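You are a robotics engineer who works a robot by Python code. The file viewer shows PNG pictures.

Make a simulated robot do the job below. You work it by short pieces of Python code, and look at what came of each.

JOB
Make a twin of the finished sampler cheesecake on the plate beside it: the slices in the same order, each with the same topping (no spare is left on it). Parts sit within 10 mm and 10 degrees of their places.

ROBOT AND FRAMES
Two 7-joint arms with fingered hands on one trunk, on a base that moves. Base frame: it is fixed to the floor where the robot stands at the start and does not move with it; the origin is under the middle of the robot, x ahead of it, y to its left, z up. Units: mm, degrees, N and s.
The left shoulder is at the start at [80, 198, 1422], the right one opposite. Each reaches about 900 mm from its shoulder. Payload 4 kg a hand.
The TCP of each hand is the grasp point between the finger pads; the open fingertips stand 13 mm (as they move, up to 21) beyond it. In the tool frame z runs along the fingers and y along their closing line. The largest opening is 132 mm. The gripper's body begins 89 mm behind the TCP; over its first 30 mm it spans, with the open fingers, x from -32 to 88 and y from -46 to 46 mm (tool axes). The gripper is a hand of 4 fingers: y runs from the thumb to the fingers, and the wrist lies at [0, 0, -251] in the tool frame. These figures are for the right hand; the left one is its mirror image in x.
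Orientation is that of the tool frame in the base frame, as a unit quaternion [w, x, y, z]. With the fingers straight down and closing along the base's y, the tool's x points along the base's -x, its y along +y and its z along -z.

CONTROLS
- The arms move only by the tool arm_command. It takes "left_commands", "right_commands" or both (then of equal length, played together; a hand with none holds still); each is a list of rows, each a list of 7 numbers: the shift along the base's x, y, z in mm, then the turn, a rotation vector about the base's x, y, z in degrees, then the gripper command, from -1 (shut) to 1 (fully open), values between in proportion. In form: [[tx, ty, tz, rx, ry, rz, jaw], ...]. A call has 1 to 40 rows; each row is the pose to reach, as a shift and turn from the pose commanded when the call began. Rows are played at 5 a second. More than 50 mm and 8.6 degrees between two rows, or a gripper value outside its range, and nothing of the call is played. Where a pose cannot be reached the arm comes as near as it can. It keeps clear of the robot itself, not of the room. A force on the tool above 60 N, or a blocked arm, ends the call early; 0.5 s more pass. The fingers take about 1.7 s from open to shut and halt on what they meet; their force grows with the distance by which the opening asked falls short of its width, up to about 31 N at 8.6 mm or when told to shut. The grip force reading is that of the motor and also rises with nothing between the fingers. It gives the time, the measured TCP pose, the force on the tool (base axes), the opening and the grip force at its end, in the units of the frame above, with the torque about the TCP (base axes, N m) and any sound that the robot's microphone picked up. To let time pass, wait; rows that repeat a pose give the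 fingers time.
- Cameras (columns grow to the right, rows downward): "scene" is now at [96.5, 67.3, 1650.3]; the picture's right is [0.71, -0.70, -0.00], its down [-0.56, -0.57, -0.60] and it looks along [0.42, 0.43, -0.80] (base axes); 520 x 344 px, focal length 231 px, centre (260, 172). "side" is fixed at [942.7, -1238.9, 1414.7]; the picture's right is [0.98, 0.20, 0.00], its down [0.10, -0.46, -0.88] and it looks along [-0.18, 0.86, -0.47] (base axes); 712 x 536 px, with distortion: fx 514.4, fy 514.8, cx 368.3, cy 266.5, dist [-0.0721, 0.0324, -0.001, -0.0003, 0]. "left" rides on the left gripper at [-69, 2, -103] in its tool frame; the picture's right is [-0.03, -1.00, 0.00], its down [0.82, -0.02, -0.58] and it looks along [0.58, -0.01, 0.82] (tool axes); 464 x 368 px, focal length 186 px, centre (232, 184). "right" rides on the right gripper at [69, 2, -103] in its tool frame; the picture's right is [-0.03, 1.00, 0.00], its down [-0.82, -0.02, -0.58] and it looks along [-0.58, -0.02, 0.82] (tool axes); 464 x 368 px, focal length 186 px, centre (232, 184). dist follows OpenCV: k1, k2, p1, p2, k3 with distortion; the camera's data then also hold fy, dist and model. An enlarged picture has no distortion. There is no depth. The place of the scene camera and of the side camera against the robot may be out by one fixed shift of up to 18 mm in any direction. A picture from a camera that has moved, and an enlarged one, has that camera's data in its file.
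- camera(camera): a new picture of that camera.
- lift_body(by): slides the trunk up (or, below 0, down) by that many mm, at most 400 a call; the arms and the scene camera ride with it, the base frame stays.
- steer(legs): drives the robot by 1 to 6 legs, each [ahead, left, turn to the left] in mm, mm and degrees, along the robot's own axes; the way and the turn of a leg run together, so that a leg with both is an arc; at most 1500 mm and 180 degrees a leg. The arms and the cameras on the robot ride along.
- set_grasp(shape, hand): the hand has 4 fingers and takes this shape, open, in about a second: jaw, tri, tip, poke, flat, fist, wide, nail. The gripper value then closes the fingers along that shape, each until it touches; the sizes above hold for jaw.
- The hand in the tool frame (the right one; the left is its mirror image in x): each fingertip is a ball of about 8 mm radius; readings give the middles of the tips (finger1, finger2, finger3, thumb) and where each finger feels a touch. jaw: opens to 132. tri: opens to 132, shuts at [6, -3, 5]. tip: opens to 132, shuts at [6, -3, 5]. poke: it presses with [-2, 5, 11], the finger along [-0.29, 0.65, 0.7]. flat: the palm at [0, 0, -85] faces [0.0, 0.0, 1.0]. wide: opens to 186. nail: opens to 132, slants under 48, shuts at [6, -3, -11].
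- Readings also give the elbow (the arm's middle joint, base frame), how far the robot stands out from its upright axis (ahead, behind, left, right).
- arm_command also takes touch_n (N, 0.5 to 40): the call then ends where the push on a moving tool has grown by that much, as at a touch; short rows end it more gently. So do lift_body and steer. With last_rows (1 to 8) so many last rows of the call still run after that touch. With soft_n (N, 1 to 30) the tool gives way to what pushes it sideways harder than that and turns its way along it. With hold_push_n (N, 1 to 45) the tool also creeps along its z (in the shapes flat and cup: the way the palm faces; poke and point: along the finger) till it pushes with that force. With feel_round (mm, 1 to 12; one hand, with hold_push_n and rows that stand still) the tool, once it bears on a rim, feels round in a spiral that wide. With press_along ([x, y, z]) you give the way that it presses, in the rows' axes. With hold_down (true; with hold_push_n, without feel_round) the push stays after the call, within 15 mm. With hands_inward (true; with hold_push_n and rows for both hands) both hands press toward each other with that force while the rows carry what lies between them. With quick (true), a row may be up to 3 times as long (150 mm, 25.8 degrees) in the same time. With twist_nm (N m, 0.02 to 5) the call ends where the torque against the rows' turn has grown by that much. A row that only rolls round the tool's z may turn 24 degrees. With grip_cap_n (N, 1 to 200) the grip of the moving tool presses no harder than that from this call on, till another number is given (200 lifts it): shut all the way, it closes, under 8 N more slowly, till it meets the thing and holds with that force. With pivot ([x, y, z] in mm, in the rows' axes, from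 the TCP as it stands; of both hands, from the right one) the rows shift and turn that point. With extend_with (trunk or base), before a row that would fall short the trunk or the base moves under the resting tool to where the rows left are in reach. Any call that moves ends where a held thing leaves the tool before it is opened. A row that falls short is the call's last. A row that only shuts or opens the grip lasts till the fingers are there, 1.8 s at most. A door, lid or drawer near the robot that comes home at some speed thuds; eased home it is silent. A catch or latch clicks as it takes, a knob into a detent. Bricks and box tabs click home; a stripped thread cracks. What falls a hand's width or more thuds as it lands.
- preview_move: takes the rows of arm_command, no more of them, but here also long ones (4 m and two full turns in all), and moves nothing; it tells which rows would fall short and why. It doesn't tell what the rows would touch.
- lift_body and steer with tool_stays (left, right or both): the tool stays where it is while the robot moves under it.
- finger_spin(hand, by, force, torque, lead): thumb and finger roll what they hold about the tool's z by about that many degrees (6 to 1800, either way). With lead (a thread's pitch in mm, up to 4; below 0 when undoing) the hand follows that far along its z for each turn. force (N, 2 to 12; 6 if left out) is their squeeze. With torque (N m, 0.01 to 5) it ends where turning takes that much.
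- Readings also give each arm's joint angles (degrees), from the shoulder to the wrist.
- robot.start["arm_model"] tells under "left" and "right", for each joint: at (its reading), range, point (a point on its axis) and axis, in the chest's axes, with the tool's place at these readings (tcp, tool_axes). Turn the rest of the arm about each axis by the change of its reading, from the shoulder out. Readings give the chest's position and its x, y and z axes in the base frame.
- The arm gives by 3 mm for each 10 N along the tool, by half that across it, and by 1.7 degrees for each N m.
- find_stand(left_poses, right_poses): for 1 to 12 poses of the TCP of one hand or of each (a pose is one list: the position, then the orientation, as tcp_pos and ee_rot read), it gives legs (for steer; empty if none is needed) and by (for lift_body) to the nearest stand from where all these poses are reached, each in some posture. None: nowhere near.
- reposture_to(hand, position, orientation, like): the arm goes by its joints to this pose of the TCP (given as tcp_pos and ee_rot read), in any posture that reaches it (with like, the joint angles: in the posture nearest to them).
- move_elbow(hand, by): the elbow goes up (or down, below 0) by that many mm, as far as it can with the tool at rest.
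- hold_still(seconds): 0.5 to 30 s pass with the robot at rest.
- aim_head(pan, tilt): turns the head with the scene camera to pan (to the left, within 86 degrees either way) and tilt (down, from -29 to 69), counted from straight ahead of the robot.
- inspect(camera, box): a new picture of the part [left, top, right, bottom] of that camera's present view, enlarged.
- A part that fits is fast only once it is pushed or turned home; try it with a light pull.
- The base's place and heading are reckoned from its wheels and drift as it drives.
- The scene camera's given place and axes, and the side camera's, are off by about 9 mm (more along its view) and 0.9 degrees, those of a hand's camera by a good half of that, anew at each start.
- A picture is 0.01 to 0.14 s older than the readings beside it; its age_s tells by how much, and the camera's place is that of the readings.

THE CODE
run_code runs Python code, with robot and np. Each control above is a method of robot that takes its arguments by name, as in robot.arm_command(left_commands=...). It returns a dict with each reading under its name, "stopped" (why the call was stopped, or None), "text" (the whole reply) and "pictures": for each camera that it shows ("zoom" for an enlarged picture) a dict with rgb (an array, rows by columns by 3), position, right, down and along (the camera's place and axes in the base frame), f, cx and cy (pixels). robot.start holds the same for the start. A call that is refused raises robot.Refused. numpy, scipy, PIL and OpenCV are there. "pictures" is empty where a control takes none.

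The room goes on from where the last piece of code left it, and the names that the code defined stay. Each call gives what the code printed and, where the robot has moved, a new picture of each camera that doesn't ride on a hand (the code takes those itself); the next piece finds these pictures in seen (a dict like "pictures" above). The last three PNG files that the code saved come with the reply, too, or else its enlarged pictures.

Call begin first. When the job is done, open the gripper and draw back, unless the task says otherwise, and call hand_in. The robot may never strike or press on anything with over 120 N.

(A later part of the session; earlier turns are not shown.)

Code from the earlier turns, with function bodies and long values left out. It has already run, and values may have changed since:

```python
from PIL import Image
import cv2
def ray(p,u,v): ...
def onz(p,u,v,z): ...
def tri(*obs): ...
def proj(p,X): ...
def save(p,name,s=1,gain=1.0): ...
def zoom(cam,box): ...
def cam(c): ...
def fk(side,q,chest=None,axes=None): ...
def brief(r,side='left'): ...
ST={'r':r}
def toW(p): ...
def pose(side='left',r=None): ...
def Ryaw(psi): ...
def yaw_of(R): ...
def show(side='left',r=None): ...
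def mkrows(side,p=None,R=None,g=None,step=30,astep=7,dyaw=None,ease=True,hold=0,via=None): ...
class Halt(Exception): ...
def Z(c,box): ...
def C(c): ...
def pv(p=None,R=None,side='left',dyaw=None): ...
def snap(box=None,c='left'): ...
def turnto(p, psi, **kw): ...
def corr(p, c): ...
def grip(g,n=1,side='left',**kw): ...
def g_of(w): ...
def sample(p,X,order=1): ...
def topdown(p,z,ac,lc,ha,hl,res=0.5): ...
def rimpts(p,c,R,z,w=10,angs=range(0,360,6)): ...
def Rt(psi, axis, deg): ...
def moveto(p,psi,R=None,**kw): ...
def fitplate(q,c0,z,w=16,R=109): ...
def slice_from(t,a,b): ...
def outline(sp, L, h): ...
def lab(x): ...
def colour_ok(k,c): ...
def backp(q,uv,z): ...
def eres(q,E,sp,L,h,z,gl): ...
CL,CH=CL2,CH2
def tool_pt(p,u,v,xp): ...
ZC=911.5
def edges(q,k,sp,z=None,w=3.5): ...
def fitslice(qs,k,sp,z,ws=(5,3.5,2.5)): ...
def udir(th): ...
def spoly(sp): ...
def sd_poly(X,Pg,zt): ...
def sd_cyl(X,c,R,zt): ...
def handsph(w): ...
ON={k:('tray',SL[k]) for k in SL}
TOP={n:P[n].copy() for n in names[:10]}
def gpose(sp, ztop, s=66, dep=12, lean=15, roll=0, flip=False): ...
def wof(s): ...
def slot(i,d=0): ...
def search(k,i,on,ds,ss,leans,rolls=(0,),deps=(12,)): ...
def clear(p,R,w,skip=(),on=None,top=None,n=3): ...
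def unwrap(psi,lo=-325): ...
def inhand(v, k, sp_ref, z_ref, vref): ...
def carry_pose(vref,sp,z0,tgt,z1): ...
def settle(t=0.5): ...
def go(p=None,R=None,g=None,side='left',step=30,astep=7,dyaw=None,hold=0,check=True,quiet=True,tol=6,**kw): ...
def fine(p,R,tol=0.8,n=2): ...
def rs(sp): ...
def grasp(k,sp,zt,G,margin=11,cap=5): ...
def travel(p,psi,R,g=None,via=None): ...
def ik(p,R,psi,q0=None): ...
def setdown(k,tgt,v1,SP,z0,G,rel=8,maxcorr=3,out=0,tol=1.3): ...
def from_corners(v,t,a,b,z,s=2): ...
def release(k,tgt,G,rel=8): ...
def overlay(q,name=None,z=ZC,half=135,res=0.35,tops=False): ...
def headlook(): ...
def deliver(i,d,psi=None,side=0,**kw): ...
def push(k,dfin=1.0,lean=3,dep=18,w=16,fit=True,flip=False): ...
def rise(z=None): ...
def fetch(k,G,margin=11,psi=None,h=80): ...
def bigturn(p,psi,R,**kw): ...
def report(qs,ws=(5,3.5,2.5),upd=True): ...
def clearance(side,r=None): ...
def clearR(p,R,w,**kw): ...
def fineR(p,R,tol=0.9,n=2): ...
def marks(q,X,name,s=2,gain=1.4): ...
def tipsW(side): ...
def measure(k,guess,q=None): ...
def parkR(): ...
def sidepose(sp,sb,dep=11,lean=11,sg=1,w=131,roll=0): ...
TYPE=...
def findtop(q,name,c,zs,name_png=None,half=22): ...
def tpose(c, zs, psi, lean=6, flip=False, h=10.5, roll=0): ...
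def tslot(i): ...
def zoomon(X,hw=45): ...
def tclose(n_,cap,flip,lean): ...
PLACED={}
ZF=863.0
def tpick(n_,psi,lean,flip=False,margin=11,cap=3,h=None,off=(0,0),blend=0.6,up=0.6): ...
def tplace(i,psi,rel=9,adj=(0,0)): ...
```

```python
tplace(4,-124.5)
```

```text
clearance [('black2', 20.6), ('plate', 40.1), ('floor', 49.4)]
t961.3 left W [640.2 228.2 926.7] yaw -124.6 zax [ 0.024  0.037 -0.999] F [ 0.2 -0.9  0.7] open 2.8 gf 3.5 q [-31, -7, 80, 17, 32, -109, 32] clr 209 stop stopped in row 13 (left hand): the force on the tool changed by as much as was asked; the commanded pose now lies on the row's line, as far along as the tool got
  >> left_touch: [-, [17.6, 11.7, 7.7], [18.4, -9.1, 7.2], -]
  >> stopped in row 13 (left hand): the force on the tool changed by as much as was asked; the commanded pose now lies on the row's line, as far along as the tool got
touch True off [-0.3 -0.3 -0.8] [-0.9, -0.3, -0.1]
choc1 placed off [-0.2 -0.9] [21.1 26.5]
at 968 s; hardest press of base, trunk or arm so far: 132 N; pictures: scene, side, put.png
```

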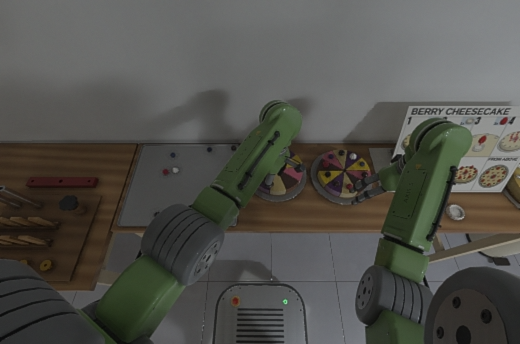

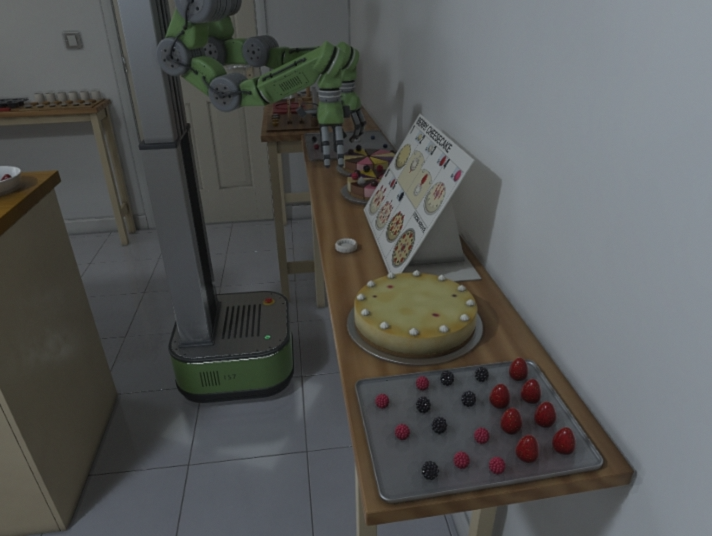

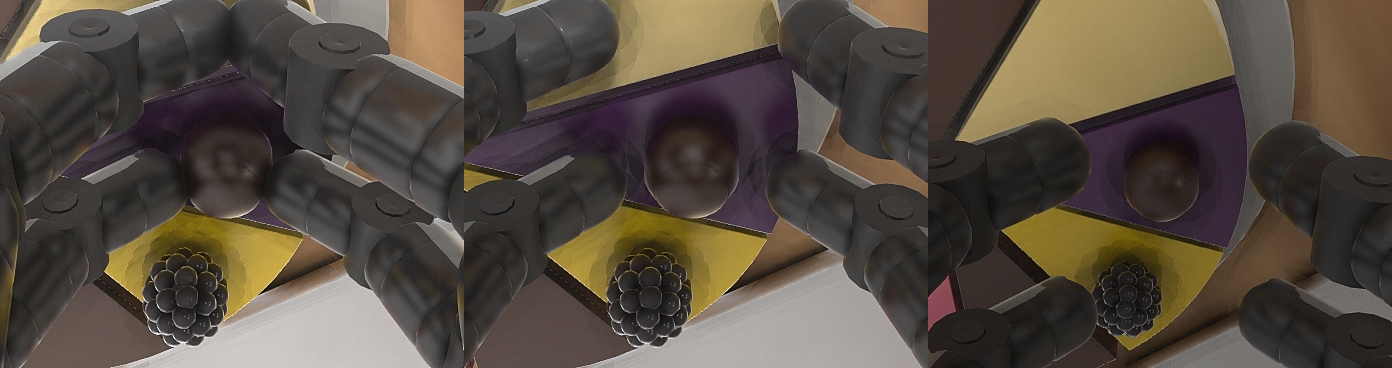

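```python
p,R=tpose(TOP['rasp2'],ZF,-150,18,True);print(clear(p,R,32,skip=('rasp2','floor')),ik(p+[0,0,90],R,-150))
p,R=tpose(tslot(5),ZC,-88.5,18,True);print(clear(p,R,30,skip=('rasp2',)+tuple(ON)),ik(p+[0,0,45],R,-88.5))
tpick('rasp2',-150,18,flip=True)
tplace(5,-88.5)
```

```text
[('ros2', 9.3), ('black1', 59.1), ('ros1', 151.6)] ([10, -40, 102, 33, 65, -146, -10], 0.0)
[('choc1', 20.3), ('black2', 39.5), ('plate', 40.5)] ([-26, -14, 91, 17, 48, -103, 59], 0.0)
rasp2 seen [ 0.  -0.2  0.5] [20.3 23. ]
clearance [('ros2', 9.3), ('black1', 59.2), ('ros1', 151.7)]
t981.3 left W [532.5 479.6 885.4] yaw -150.1 zax [-0.265 -0.149 -0.953] F [-0.2 -0.2  0.7] open 31.9 gf 0.0 q [10, -34, 86, 34, 52, -128, -24] clr 181 stop stopped in row 10 (left hand): the force on the tool changed by as much as was asked; the commanded pose now lies on the row's line, as far along as the tool got
  >> stopped in row 10 (left hand): the force on the tool changed by as much as was asked; the commanded pose now lies on the row's line, as far along as the tool got
floor touch at h=12.1 True
hand off [ 1.2  0.5 -0.2] [-0.5, -0.7, -0.3]
t986.4 left W [534.3 479.1 885.8] yaw -150.1 zax [-0.274 -0.158 -0.949] F [-0.4  0.3  0.3] open 4.2 gf 3.0 q [10, -34, 86, 33, 53, -129, -23] clr 181 stop None
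  >> left_touch: [-, [17.2, 11.2, 5.9], [17.6, -10.1, 6.0], -]
[[-17.6, 7.2, 5.7], [17.9, 16.6, 5.3], [18.6, -15.5, 4.8], [-17.4, -6.0, 4.8]]
t990.3 left W [535.5 480.5 928.6] yaw -150.1 zax [-0.274 -0.158 -0.949] F [-0.2 -0.3 -0.4] open 4.2 gf 3.2 q [10, -37, 96, 31, 57, -136, -18] clr 179 stop None
  >> left_touch: [-, [17.2, 10.3, 5.5], [16.9, -10.2, 5.8], -]
clearance [('choc1', 20.5), ('black2', 39.9), ('plate', 41.5)]
t1003.6 left W [640.4 186.7 930.9] yaw -88.4 zax [ 0.009 -0.307 -0.952] F [-0.2  1.2  0.8] open 4.2 gf 2.6 q [-26, -13, 80, 24, 47, -100, 57] clr 213 stop stopped in row 14 (left hand): the force on the tool changed by as much as was asked; the commanded pose now lies on the row's line, as far along as the tool got
  >> left_touch: [-, [17.1, 11.2, 6.1], [16.6, -9.9, 6.0], -]
  >> stopped in row 14 (left hand): the force on the tool changed by as much as was asked; the commanded pose now lies on the row's line, as far along as the tool got
touch True off [ 0.8 -1.4 -2.4] [-0.5, 0.0, 0.1]
rasp2 placed off [ 0.7 -2.9] [20.5 21.5]
at 1010 s; hardest press of base, trunk or arm so far: 132 N; pictures: scene, side, det.png, held.png, put.png
```

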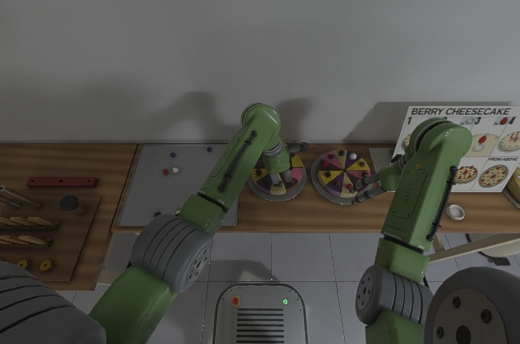

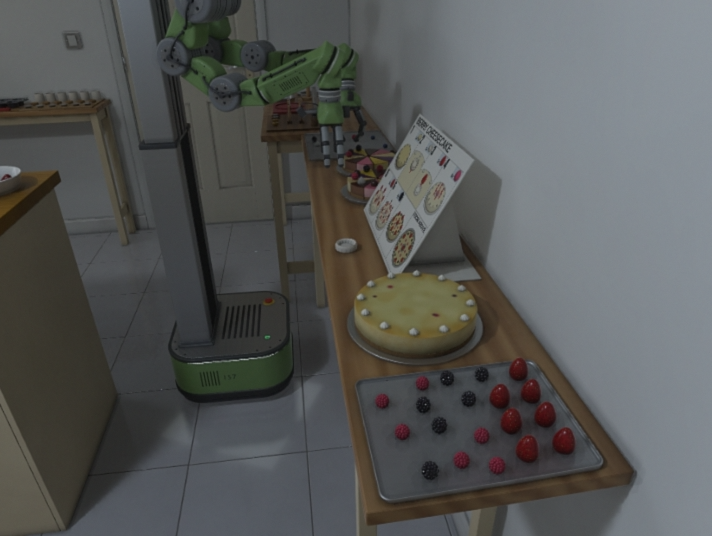

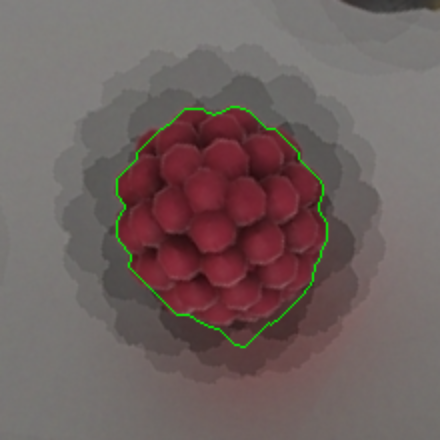

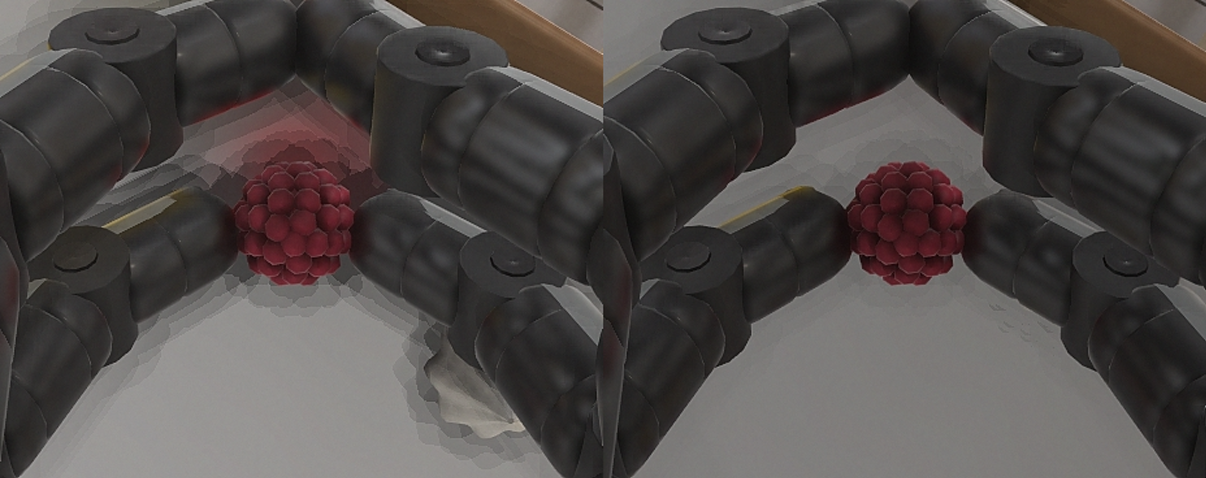

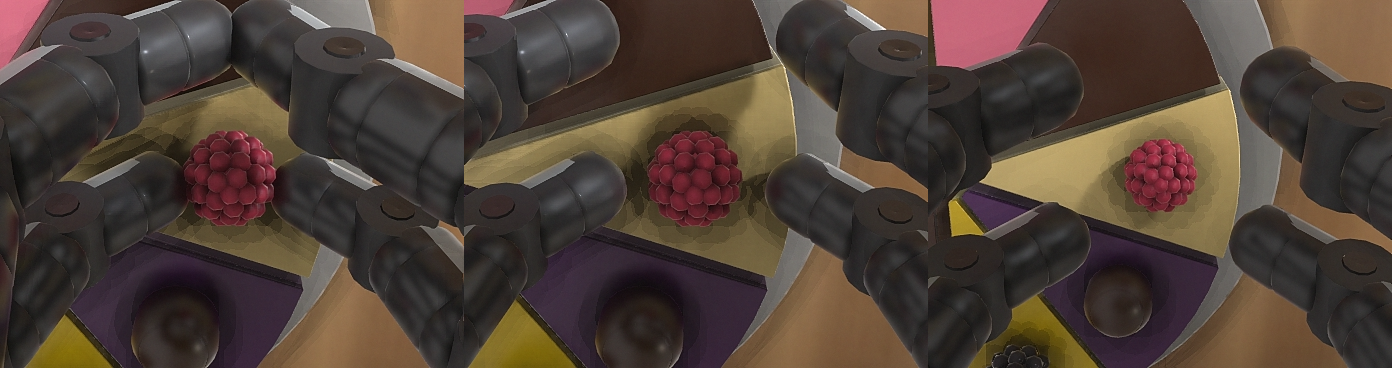

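```python
p,R=tpose(TOP['ros2'],ZF,-180,15,True);print(clear(p,R,33,skip=('ros2','floor')),ik(p+[0,0,90],R,-180))
tpick('ros2',-180,15,flip=True,up=0.2,blend=0.5)
```

```text
[('black1', 20.1), ('rasp1', 131.9), ('ros1', 138.4)] ([12, -38, 97, 39, 56, -147, -43], 0.0)
ros2 seen [-0.2 -1.8 -0.6] [16.1 21.1]
clearance [('black1', 20.8), ('rasp1', 132.2), ('ros1', 138.5)]
t1028.3 left W [538.4 531.2 884.7] yaw -179.8 zax [-0.264  0.    -0.965] F [0.5 0.1 0.1] open 31.8 gf 0.0 q [12, -28, 72, 49, 48, -136, -51] clr 181 stop stopped in row 10 (left hand): the force on the tool changed by as much as was asked; the commanded pose now lies on the row's line, as far along as the tool got
  >> stopped in row 10 (left hand): the force on the tool changed by as much as was asked; the commanded pose now lies on the row's line, as far along as the tool got
floor touch at h=12.3 True
hand off [ 0.3  0.1 -0.6] [0.0, 0.2, 0.1]
t1033.0 left W [538.4 531.1 884.6] yaw 179.6 zax [-0.255  0.004 -0.967] F [0.6 0.4 0. ] open 4.9 gf 2.9 q [12, -29, 71, 50, 48, -136, -52] clr 180 stop None
  >> left_touch: [-, [18.5, 10.8, 6.8], [17.3, -11.3, 7.5], -]
[[-18.4, 7.5, 5.5], [18.3, 16.5, 4.9], [17.5, -17.1, 4.5], [-18.0, -5.3, 4.2]]
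t1036.8 left W [539.5 529.5 929.8] yaw 179.6 zax [-0.257  0.005 -0.966] F [-0.5 -0.3  0.3] open 4.9 gf 2.7 q [12, -33, 82, 47, 54, -144, -46] clr 179 stop None
  >> left_touch: [-, [18.9, 11.0, 6.4], [18.6, -11.1, 7.5], -]
at 1037 s; hardest press of base, trunk or arm so far: 132 N; pictures: scene, side, det.png, held.png
```

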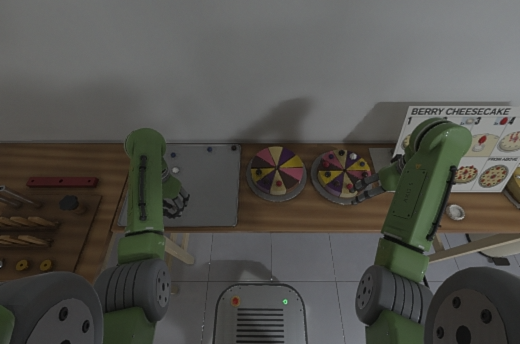

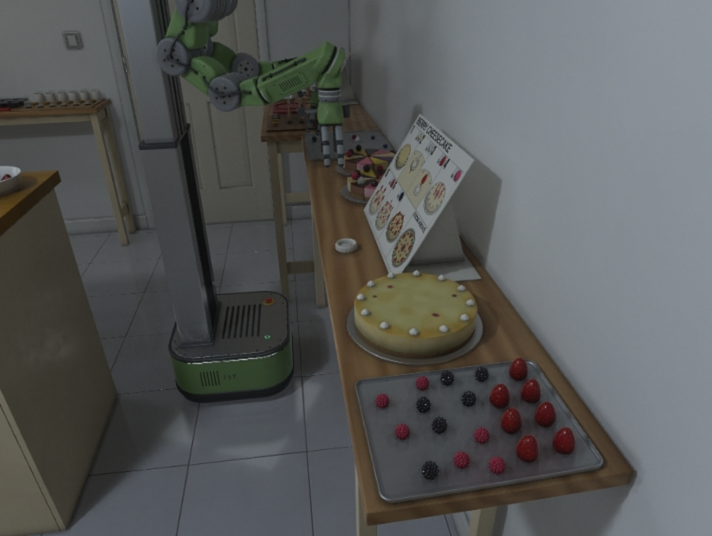

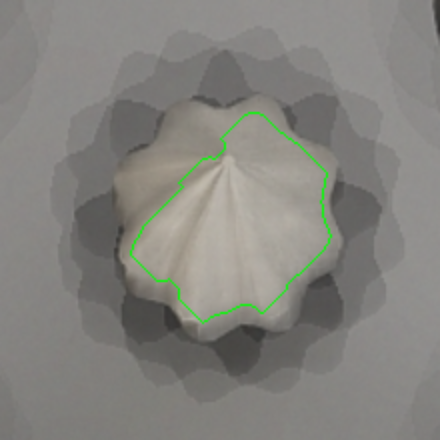

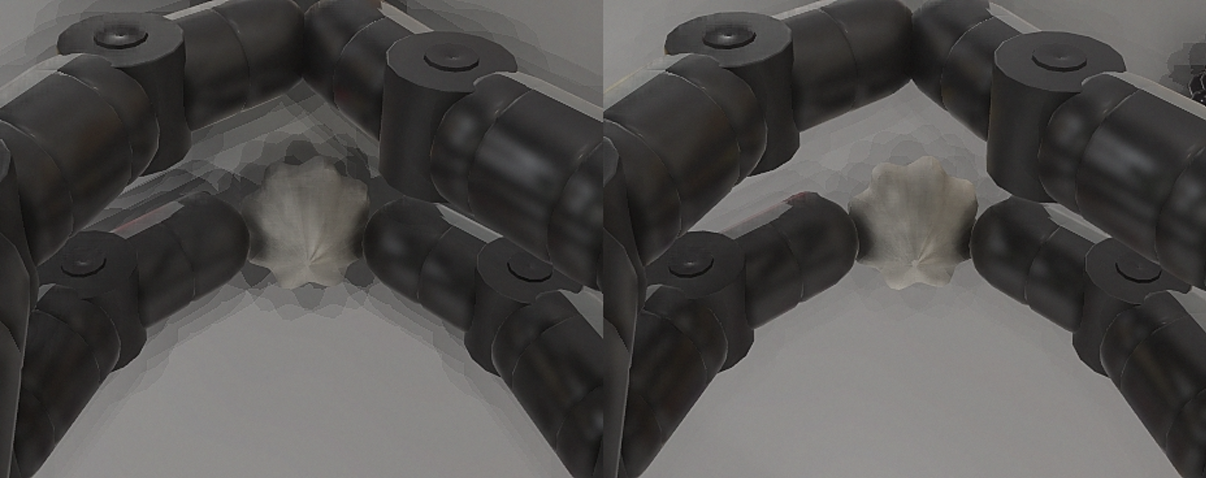

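```python
tplace(6,-52.5)
c=TOP['choc2'];p,R=tpose(c,ZF,-180,-2.5,True)
travel(p+[-12,0,42],-180,R,g=g_of(28))
v=zoomon(c);q=corr(v,CL)
Image.fromarray(np.clip(np.hstack([topdown(q,ZF+7,c[0],c[1],35,35,0.12),topdown(q,ZF+5,c[0],c[1],35,35,0.12)])*1.6,0,255).astype(np.uint8)).save('corner.png');print(c)
```

```text
clearance [('rasp2', 20.3), ('plate', 41.1), ('choc1', 42.3)]
t1052.3 left W [661.5 152.3 929.9] yaw -52.3 zax [ 0.165 -0.21  -0.964] F [ 0.2  0.9 -0.1] open 5.0 gf 2.9 q [-34, -8, 78, 20, 32, -90, 97] clr 209 stop stopped in row 11 (left hand): the force on the tool changed by as much as was asked; the commanded pose now lies on the row's line, as far along as the tool got
  >> left_touch: [-, [20.7, 11.8, 7.0], [19.5, -10.1, 7.5], -]
  >> stopped in row 11 (left hand): the force on the tool changed by as much as was asked; the commanded pose now lies on the row's line, as far along as the tool got
touch True off [-1.2  0.8 -2.1] [-0.5, 0.0, 1.1]
ros2 placed off [ 0.6 -0.3] [21.9 22.1]
[820.37971772 368.87239624 871.29242943]
at 1069 s; hardest press of base, trunk or arm so far: 132 N; pictures: scene, side, put.png, corner.png
```

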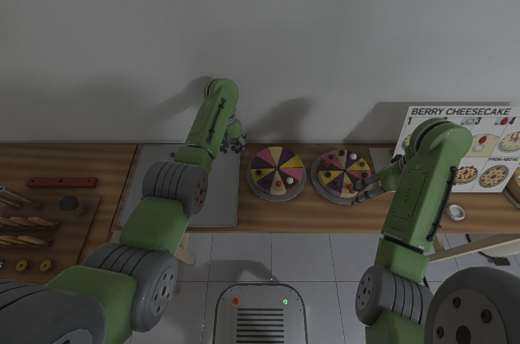

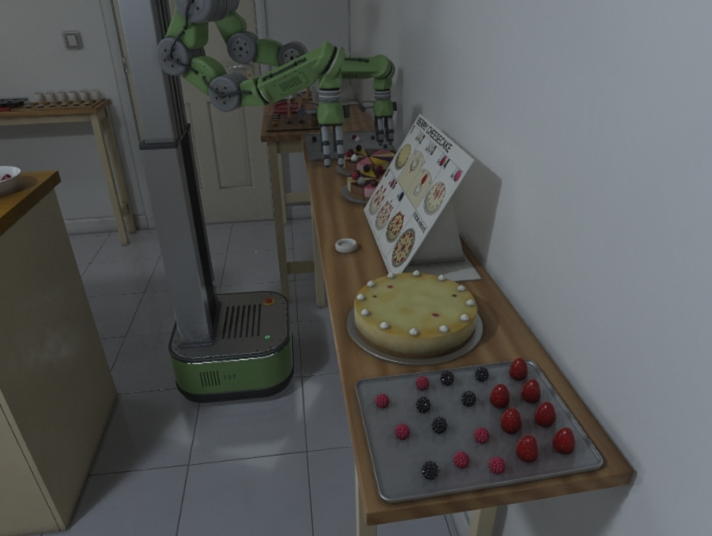

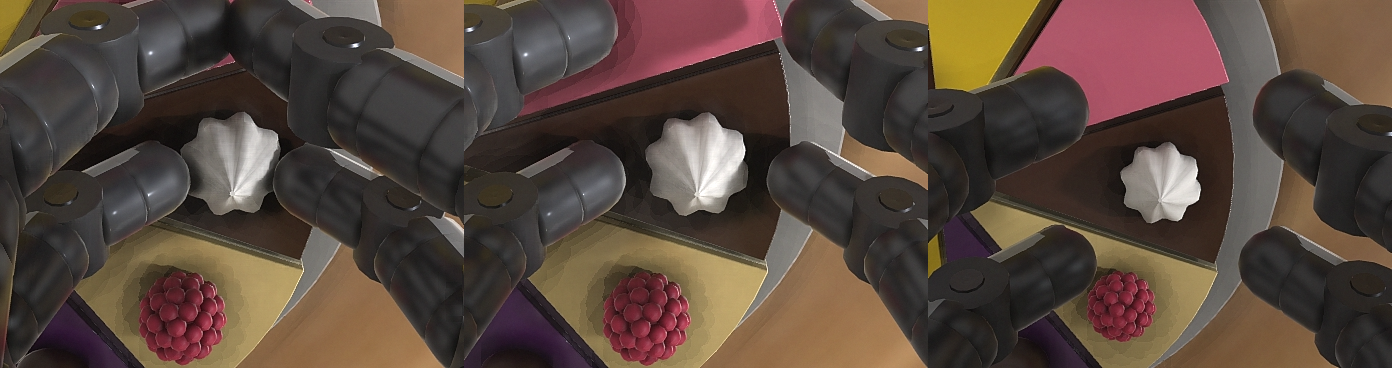

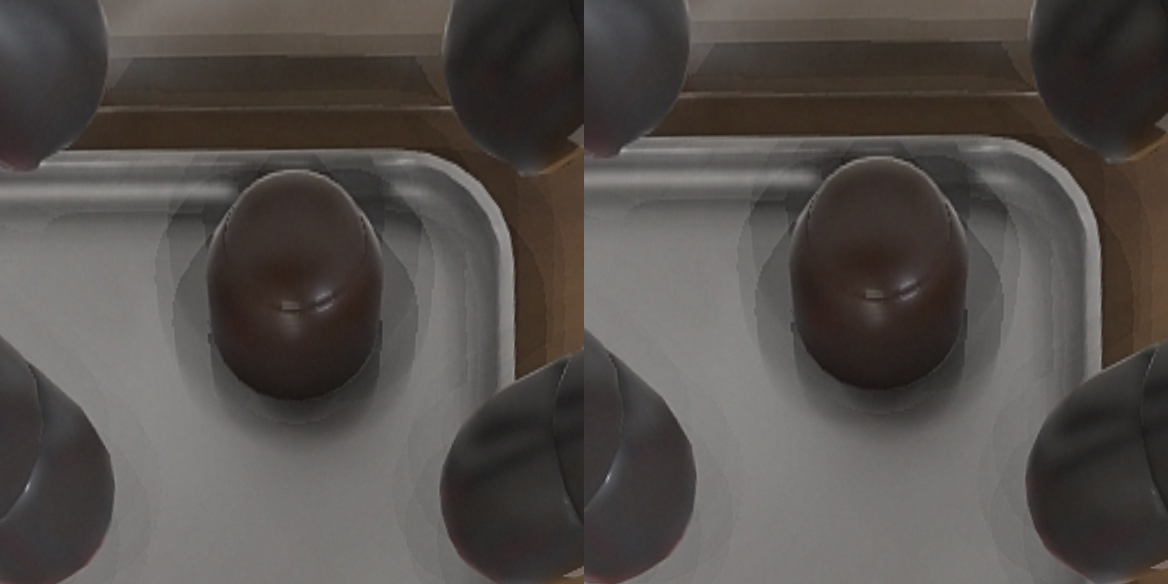

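```python
c=np.array([820.2,368.5,870]);TOP['choc2']=c
p,R=tpose(c+[0,1.5,0],ZF,-180,-2.5,True);print(clear(p,R,28,skip=('choc2','floor')))
go(p+[0,0,22],R,step=6,touch_n=3);fine(p+[0,0,22],R,tol=0.6,n=3)
go(p+[0,0,10],R,step=3,touch_n=2);fine(p+[0,0,10],R,tol=0.7,n=2)
go(p+[0,0,-5],R,step=1,touch_n=1.8);print('touch h=%.1f'%(pose()[0][2]-p[2]+10.5),(pose()[0]-p).round(1))
p0,Ra=pose();save(zoomon(p0+Ra@[10,0,5],60),'l',2,1.6)
```

```text
[('wall', 4.9), ('plate', 36.6), ('pA', 39.8)]
t1080.5 left W [802.5 368.2 882. ] yaw 179.8 zax [ 0.041  0.003 -0.999] F [1.  0.3 0.5] open 28.7 gf 0.1 q [-9, 33, 30, 19, 28, -95, -52] clr 290 stop stopped in row 8 (left hand): the force on the tool changed by as much as was asked; the commanded pose now lies on the row's line, as far along as the tool got
  >> left_touch: [[-18.3, 24.9, 12.4], -, -, -]
  >> stopped in row 8 (left hand): the force on the tool changed by as much as was asked; the commanded pose now lies on the row's line, as far along as the tool got
touch h=14.7 [ 0.5 -1.7  4.2]
at 1081 s; hardest press of base, trunk or arm so far: 132 N; pictures: scene, side, l.png
```

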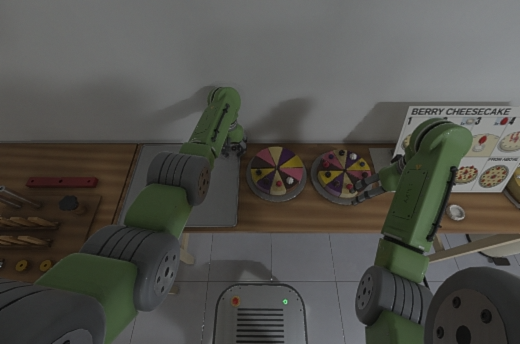

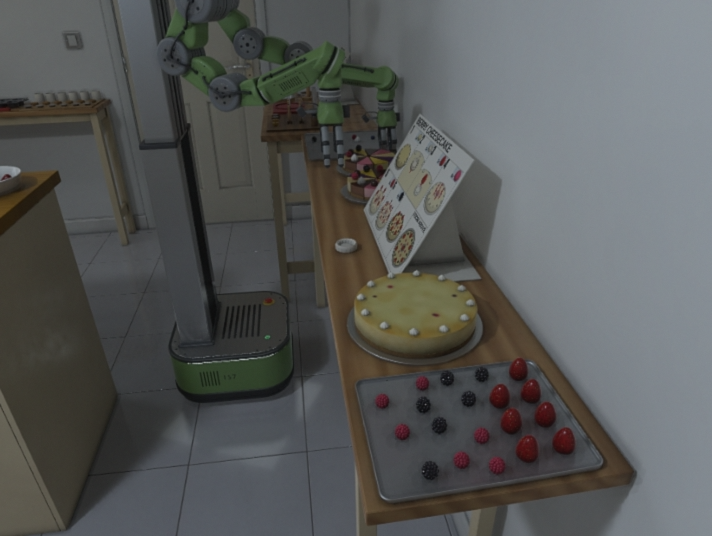

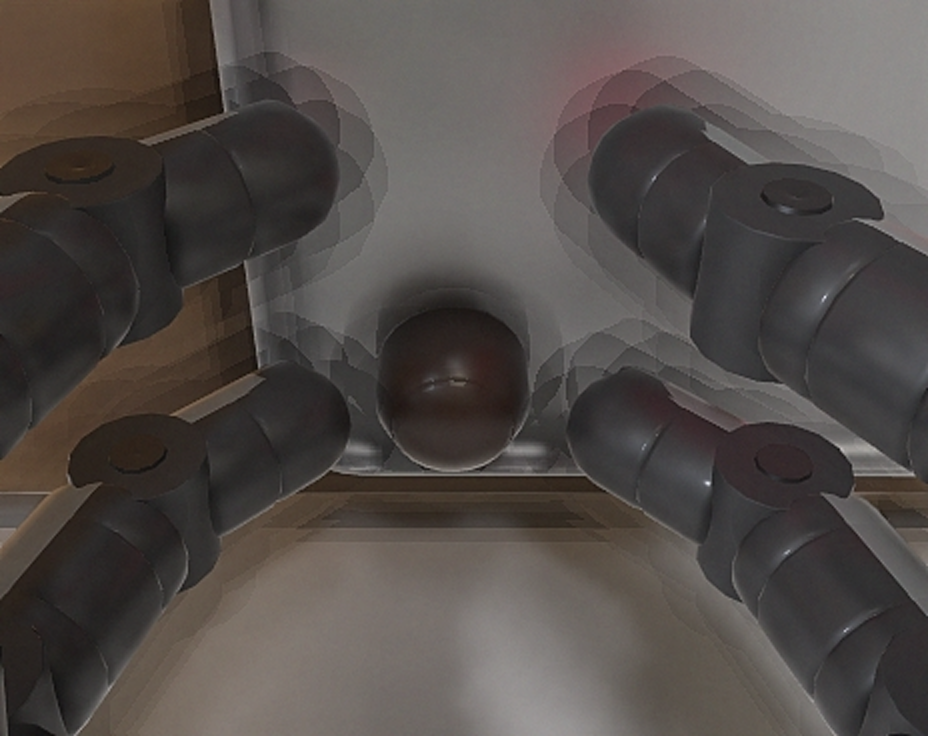

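```python
p0,Ra=pose();grip(g_of(24.5),n=2);settle();print(ST['r']['left_opening'])
go(p0+[-0.5,3,0.3],Ra,step=1,check=False)
p1=pose()[0];go(p1+[0,0,-6],Ra,step=1,touch_n=1.8);print(pose()[0].round(1))
p1=pose()[0];go(p1+[0,0,0.3],Ra,check=False)
tclose('choc2',3,True,-2.5)
```

```text
24.7
t1086.3 left W [801.9 371.9 879.6] yaw 179.8 zax [ 0.041  0.003 -0.999] F [0.7 0.5 1.2] open 24.4 gf 0.1 q [-9, 33, 30, 19, 28, -95, -53] clr 291 stop stopped in row 7 (left hand): the force on the tool changed by as much as was asked; the commanded pose now lies on the row's line, as far along as the tool got
  >> left_touch: [[-22.6, 18.9, 15.1], -, -, -]
  >> stopped in row 7 (left hand): the force on the tool changed by as much as was asked; the commanded pose now lies on the row's line, as far along as the tool got
[801.8 371.8 879.5]
t1090.9 left W [801.9 372.6 880. ] yaw 179.8 zax [ 0.041  0.003 -0.999] F [ 1.  -1.   0.3] open 3.5 gf 2.9 q [-9, 32, 30, 19, 28, -95, -53] clr 290 stop None
  >> left_touch: [-, [19.1, 10.5, 7.1], [17.8, -11.1, 8.1], -]
[[-18.4, 6.9, 4.3], [18.0, 15.6, 4.7], [17.7, -16.8, 4.8], [-17.9, -5.7, 5.0]]
t1094.6 left W [801.4 371.9 924.4] yaw 179.7 zax [ 0.041  0.003 -0.999] F [-0.8 -0.4 -0.5] open 3.6 gf 2.8 q [-9, 28, 41, 20, 32, -104, -49] clr 281 stop None
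  >> left_touch: [-, [18.8, 9.7, 6.4], [17.8, -11.1, 8.0], -]
at 1095 s; hardest press of base, trunk or arm so far: 132 N; pictures: scene, side, held.png
```

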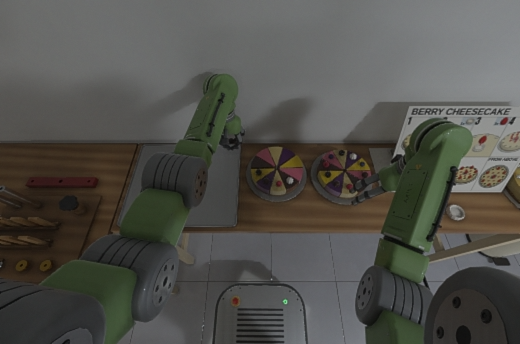

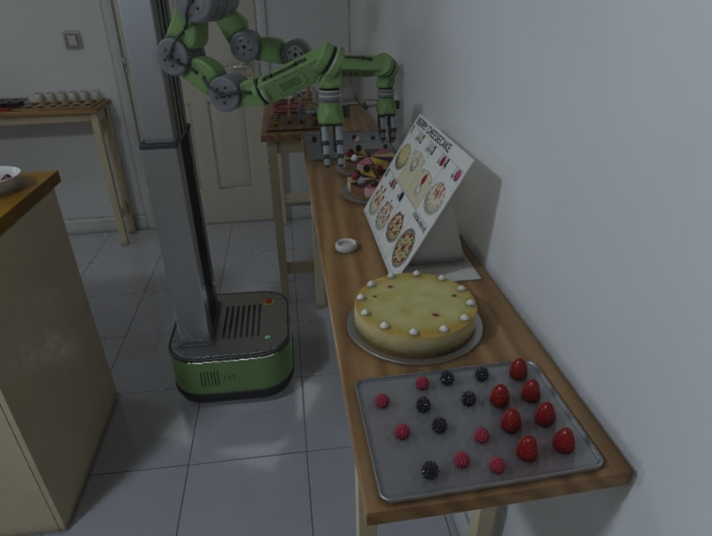

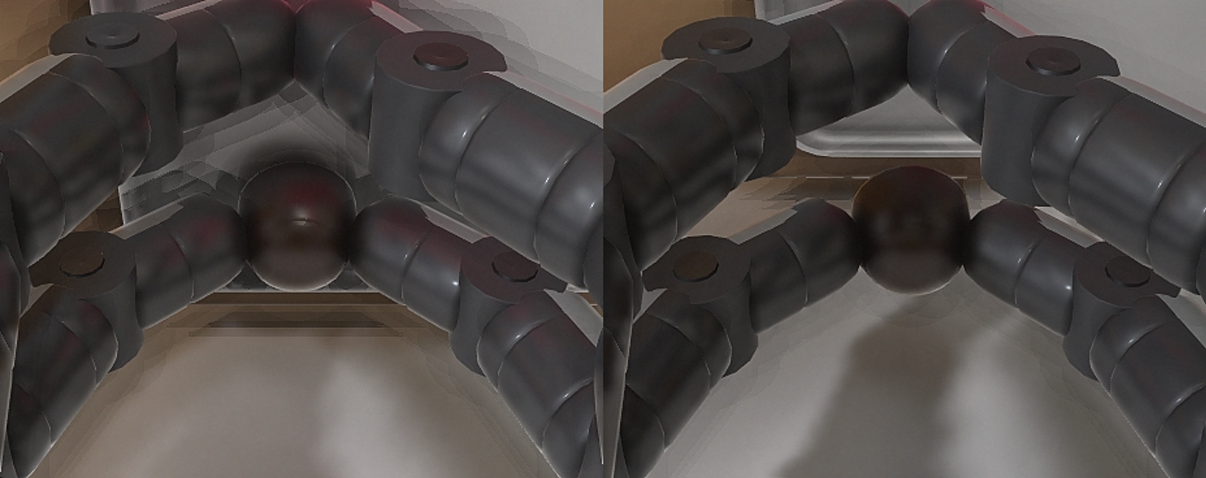

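```python
tplace(7,-16.5)
p,R=tpose(TOP['blue1'],ZF,-200,6,False);print(clear(p,R,28,skip=('blue1','floor')),ik(p,R,-200))
tpick('blue1',-200,6,up=0.2)
```

```text
clearance [('ros2', 20.8), ('model', 37.4), ('plate', 40.1)]
t1115.1 left W [705.5 133.7 927.2] yaw -16.7 zax [-0.04   0.011 -0.999] F [-0.2  0.5  1. ] open 3.5 gf 3.0 q [-34, 38, 39, 3, 31, -99, 138] clr 242 stop stopped in row 13 (left hand): the force on the tool changed by as much as was asked; the commanded pose now lies on the row's line, as far along as the tool got
  >> left_touch: [-, [18.5, 10.3, 8.2], [18.0, -10.0, 7.9], -]
  >> stopped in row 13 (left hand): the force on the tool changed by as much as was asked; the commanded pose now lies on the row's line, as far along as the tool got
touch True off [ 0.7 -1.6 -0.4] [0.1, -0.4, 0.6]
choc2 placed off [2.  0.2] [21.1 27.5]
[('wall', 13.1), ('ros1', 36.2), ('rasp1', 55.1)] ([15, 37, 37, -1, 27, -81, -104], 0.0)
blue1 seen [-0.7 -0.9  1.1] [18.5 20.6]
clearance [('wall', 13.6), ('ros1', 35.8), ('rasp1', 55.0)]
t1146.5 left W [802.5 591.3 880.7] yaw 160.0 zax [ 0.099 -0.036 -0.994] F [ 0.9 -1.   3. ] open 27.4 gf 0.1 q [15, 32, 28, 23, 32, -94, -98] clr 326 stop stopped in row 11 (left hand): the force on the tool changed by as much as was asked; the commanded pose now lies on the row's line, as far along as the tool got
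  >> left_touch: [[-23.0, 19.5, 13.9], -, -, -]
  >> stopped in row 11 (left hand): the force on the tool changed by as much as was asked; the commanded pose now lies on the row's line, as far along as the tool got
floor touch at h=10.4 True
hand off [0.3 0.2 0.7] [0.2, -0.4, 0.4]
t1150.9 left W [802.  592.8 881.1] yaw 160.0 zax [ 0.097 -0.036 -0.995] F [0.9 0.  0.5] open 7.6 gf 2.7 q [15, 32, 28, 24, 32, -94, -98] clr 325 stop None
  >> left_touch: [[-19.1, 10.8, 5.9], -, -, [-19.3, -8.9, 7.1]]
[[-17.6, 16.3, 4.8], [18.0, 7.3, 4.9], [18.3, -6.3, 4.9], [-17.9, -13.9, 5.2]]
t1154.7 left W [802.2 591.4 926.7] yaw 160.0 zax [ 0.099 -0.036 -0.994] F [-0.6  0.7 -0.4] open 7.5 gf 3.5 q [15, 27, 38, 25, 36, -103, -93] clr 310 stop None
  >> left_touch: [[-18.7, 9.8, 5.0], -, -, [-18.2, -8.7, 6.0]]
at 1155 s; hardest press of base, trunk or arm so far: 132 N; pictures: scene, side, put.png, det.png, held.png
```

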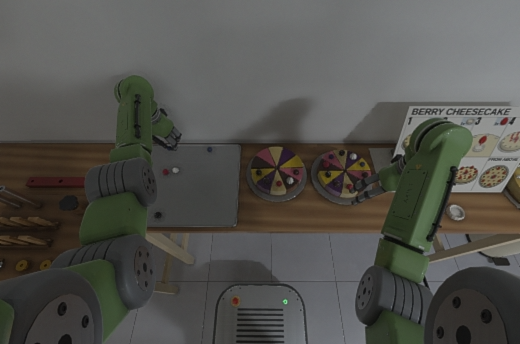

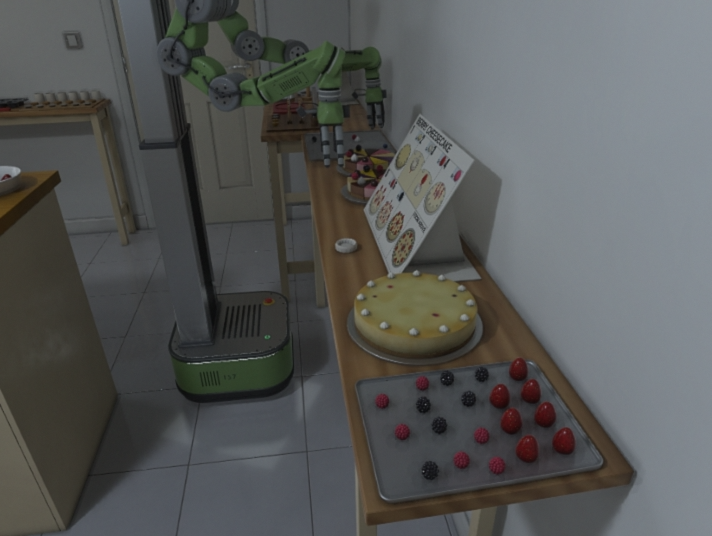

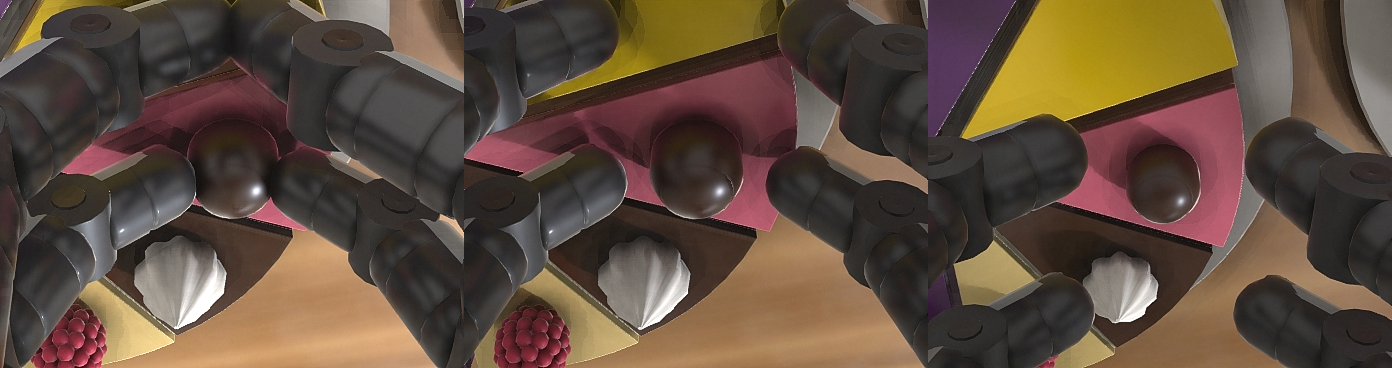

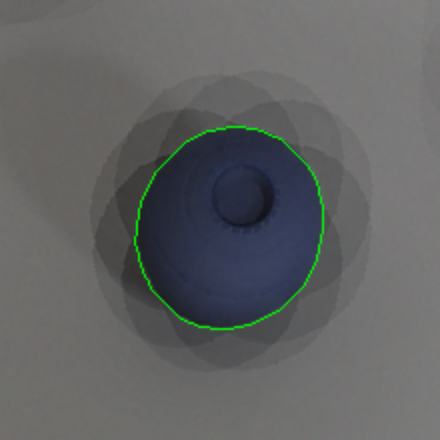

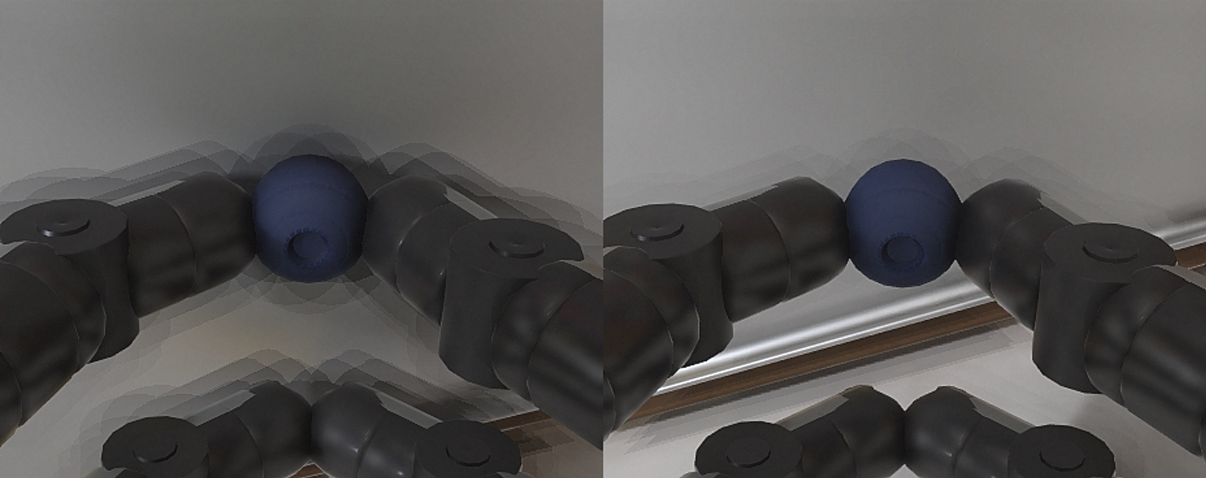

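```python
TYPE['blu'].update(w=18.5,hc=8)
def adjx(psi): return (Ryaw(psi)[:2,0]*1.2)
tplace(8,-160.5,adj=adjx(-160.5))
for ps in (-70,-90,-110,-250,-270):
    p,R=tpose(TOP['ros1'],ZF,ps,4,False);print(ps,clear(p,R,33,skip=('ros1','floor'),n=2))
```

```text
clearance [('choc2', 21.7), ('plate', 40.2), ('ros2', 46.8)]
t1169.0 left W [746.7 148.6 926.7] yaw -160.8 zax [ 0.098  0.035 -0.995] F [-0.6 -0.6  0.3] open 7.5 gf 3.0 q [-34, 37, 35, 12, 24, -96, -7] clr 244 stop stopped in row 13 (left hand): the force on the tool changed by as much as was asked; the commanded pose now lies on the row's line, as far along as the tool got
  >> left_touch: [[-18.3, 10.5, 4.7], -, -, [-19.3, -8.3, 7.5]]
  >> stopped in row 13 (left hand): the force on the tool changed by as much as was asked; the commanded pose now lies on the row's line, as far along as the tool got
touch True off [ 0.1  0.6 -1.8] [-0.9, 0.3, -0.4]
blue1 placed off [-0.3  0.2] [18.2 20.1]
-70 [('rasp1', 2.0), ('wall', 78.1)]
-90 [('rasp1', -5.3), ('wall', 76.5)]
-110 [('rasp1', -11.6), ('wall', 68.4)]
-250 [('rasp1', 21.6), ('wall', 68.4)]
-270 [('rasp1', 17.0), ('wall', 76.5)]
at 1175 s; hardest press of base, trunk or arm so far: 132 N; pictures: scene, side, put.png
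```

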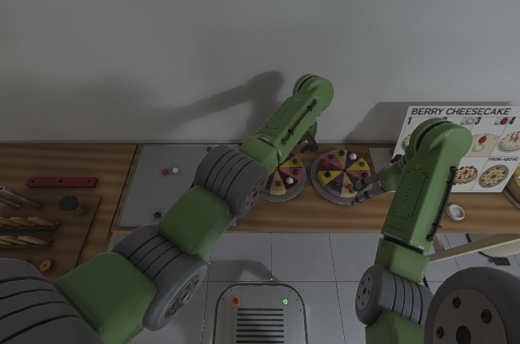

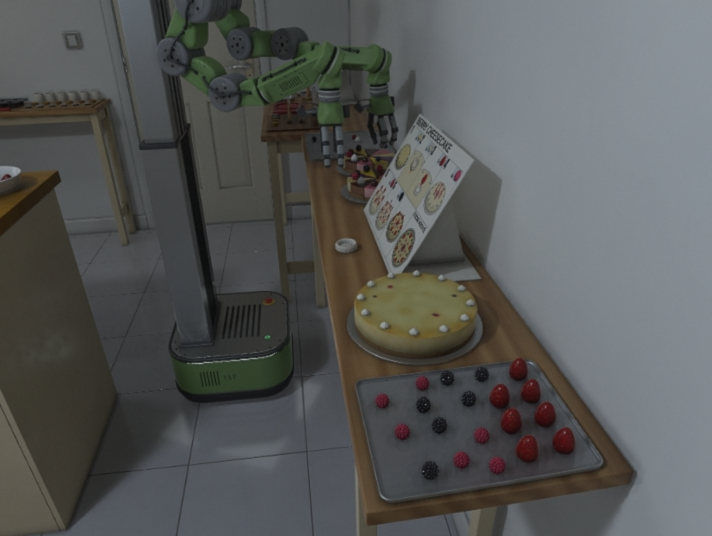

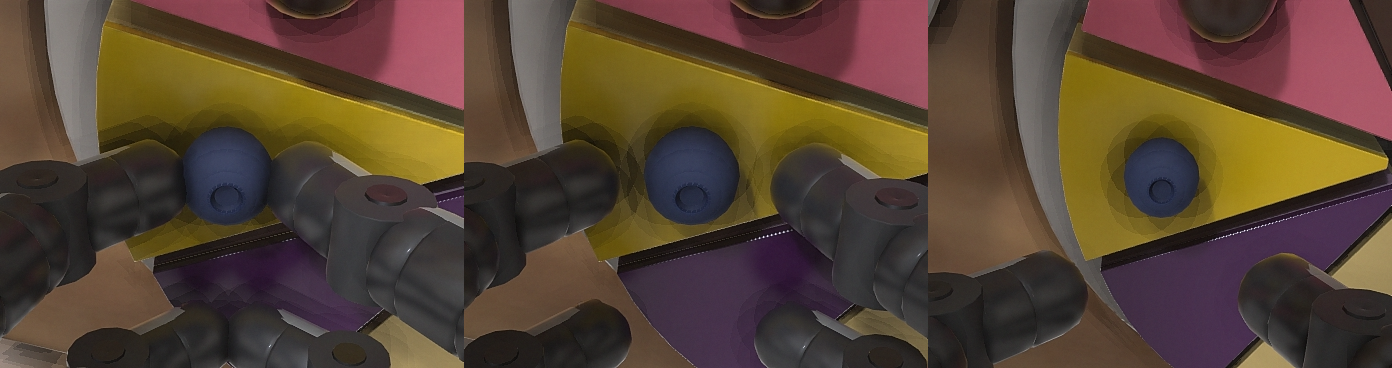

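```python
TOP['ros1'][:2]=[719.4,577.0]
p,R=tpose(tslot(9),ZC,-124.5,3,False);print(ik(p,R,-124.5),ik(p+[0,0,45],R,-124.5))
tpick('ros1',-255,3,up=0.2,blend=0.3)
tplace(9,-124.5,adj=adjx(-124.5))
```

```text
([-28, 50, 21, 8, 25, -94, 23], 0.0) ([-28, 45, 33, 8, 29, -103, 27], 0.0)
ros1 seen [-1.6 -2.5  0.4] [17.8 21.4]
clearance [('rasp1', 23.0), ('wall', 70.6), ('blue2', 84.2)]
t1195.2 left W [723.3 560.1 879.3] yaw 104.7 zax [ 0.013 -0.05  -0.999] F [ 0.8 -0.6  0.4] open 33.8 gf 0.1 q [14, 8, 48, 33, 38, -109, -144] clr 245 stop stopped in row 11 (left hand): the force on the tool changed by as much as was asked; the commanded pose now lies on the row's line, as far along as the tool got
  >> stopped in row 11 (left hand): the force on the tool changed by as much as was asked; the commanded pose now lies on the row's line, as far along as the tool got
floor touch at h=10.4 True
hand off [-0.  -0.9 -0.6] [-0.2, 1.0, 0.0]
t1199.8 left W [723.5 558.2 879. ] yaw 105.1 zax [ 0.013 -0.047 -0.999] F [ 1.1 -0.3  1.4] open 11.3 gf 2.6 q [14, 8, 48, 33, 38, -109, -144] clr 245 stop None
  >> left_touch: [[-18.2, 13.9, 6.1], -, -, [-18.3, -10.0, 5.7]]
[[-17.8, 19.7, 5.5], [18.0, 5.4, 5.0], [18.6, -7.3, 4.9], [-17.8, -16.2, 5.0]]
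t1203.3 left W [723.2 557.8 925.4] yaw 105.1 zax [ 0.015 -0.049 -0.999] F [-0.2  0.3  0.4] open 11.3 gf 2.8 q [14, 6, 56, 34, 42, -117, -139] clr 236 stop None
  >> left_touch: [[-18.0, 13.2, 5.9], -, -, [-19.1, -10.5, 6.0]]
clearance [('blue1', 21.2), ('wall', 23.5), ('plate', 39.0)]
t1220.0 left W [772.9 181.9 926.7] yaw -124.2 zax [ 0.027  0.046 -0.999] F [0.9 0.9 0.8] open 11.4 gf 2.5 q [-29, 51, 21, 7, 25, -94, 23] clr 268 stop stopped in row 12 (left hand): the force on the tool changed by as much as was asked; the commanded pose now lies on the row's line, as far along as the tool got
  >> left_touch: [[-18.2, 12.6, 6.7], -, -, [-19.2, -9.5, 6.3]]
  >> stopped in row 12 (left hand): the force on the tool changed by as much as was asked; the commanded pose now lies on the row's line, as far along as the tool got
touch True off [ 0.  -0.8  0.2] [0.1, -0.6, 0.7]
ros1 placed off [ 1.2 -1. ] [22.1 23. ]
at 1227 s; hardest press of base, trunk or arm so far: 132 N; pictures: scene, side, det.png, held.png, put.png
```

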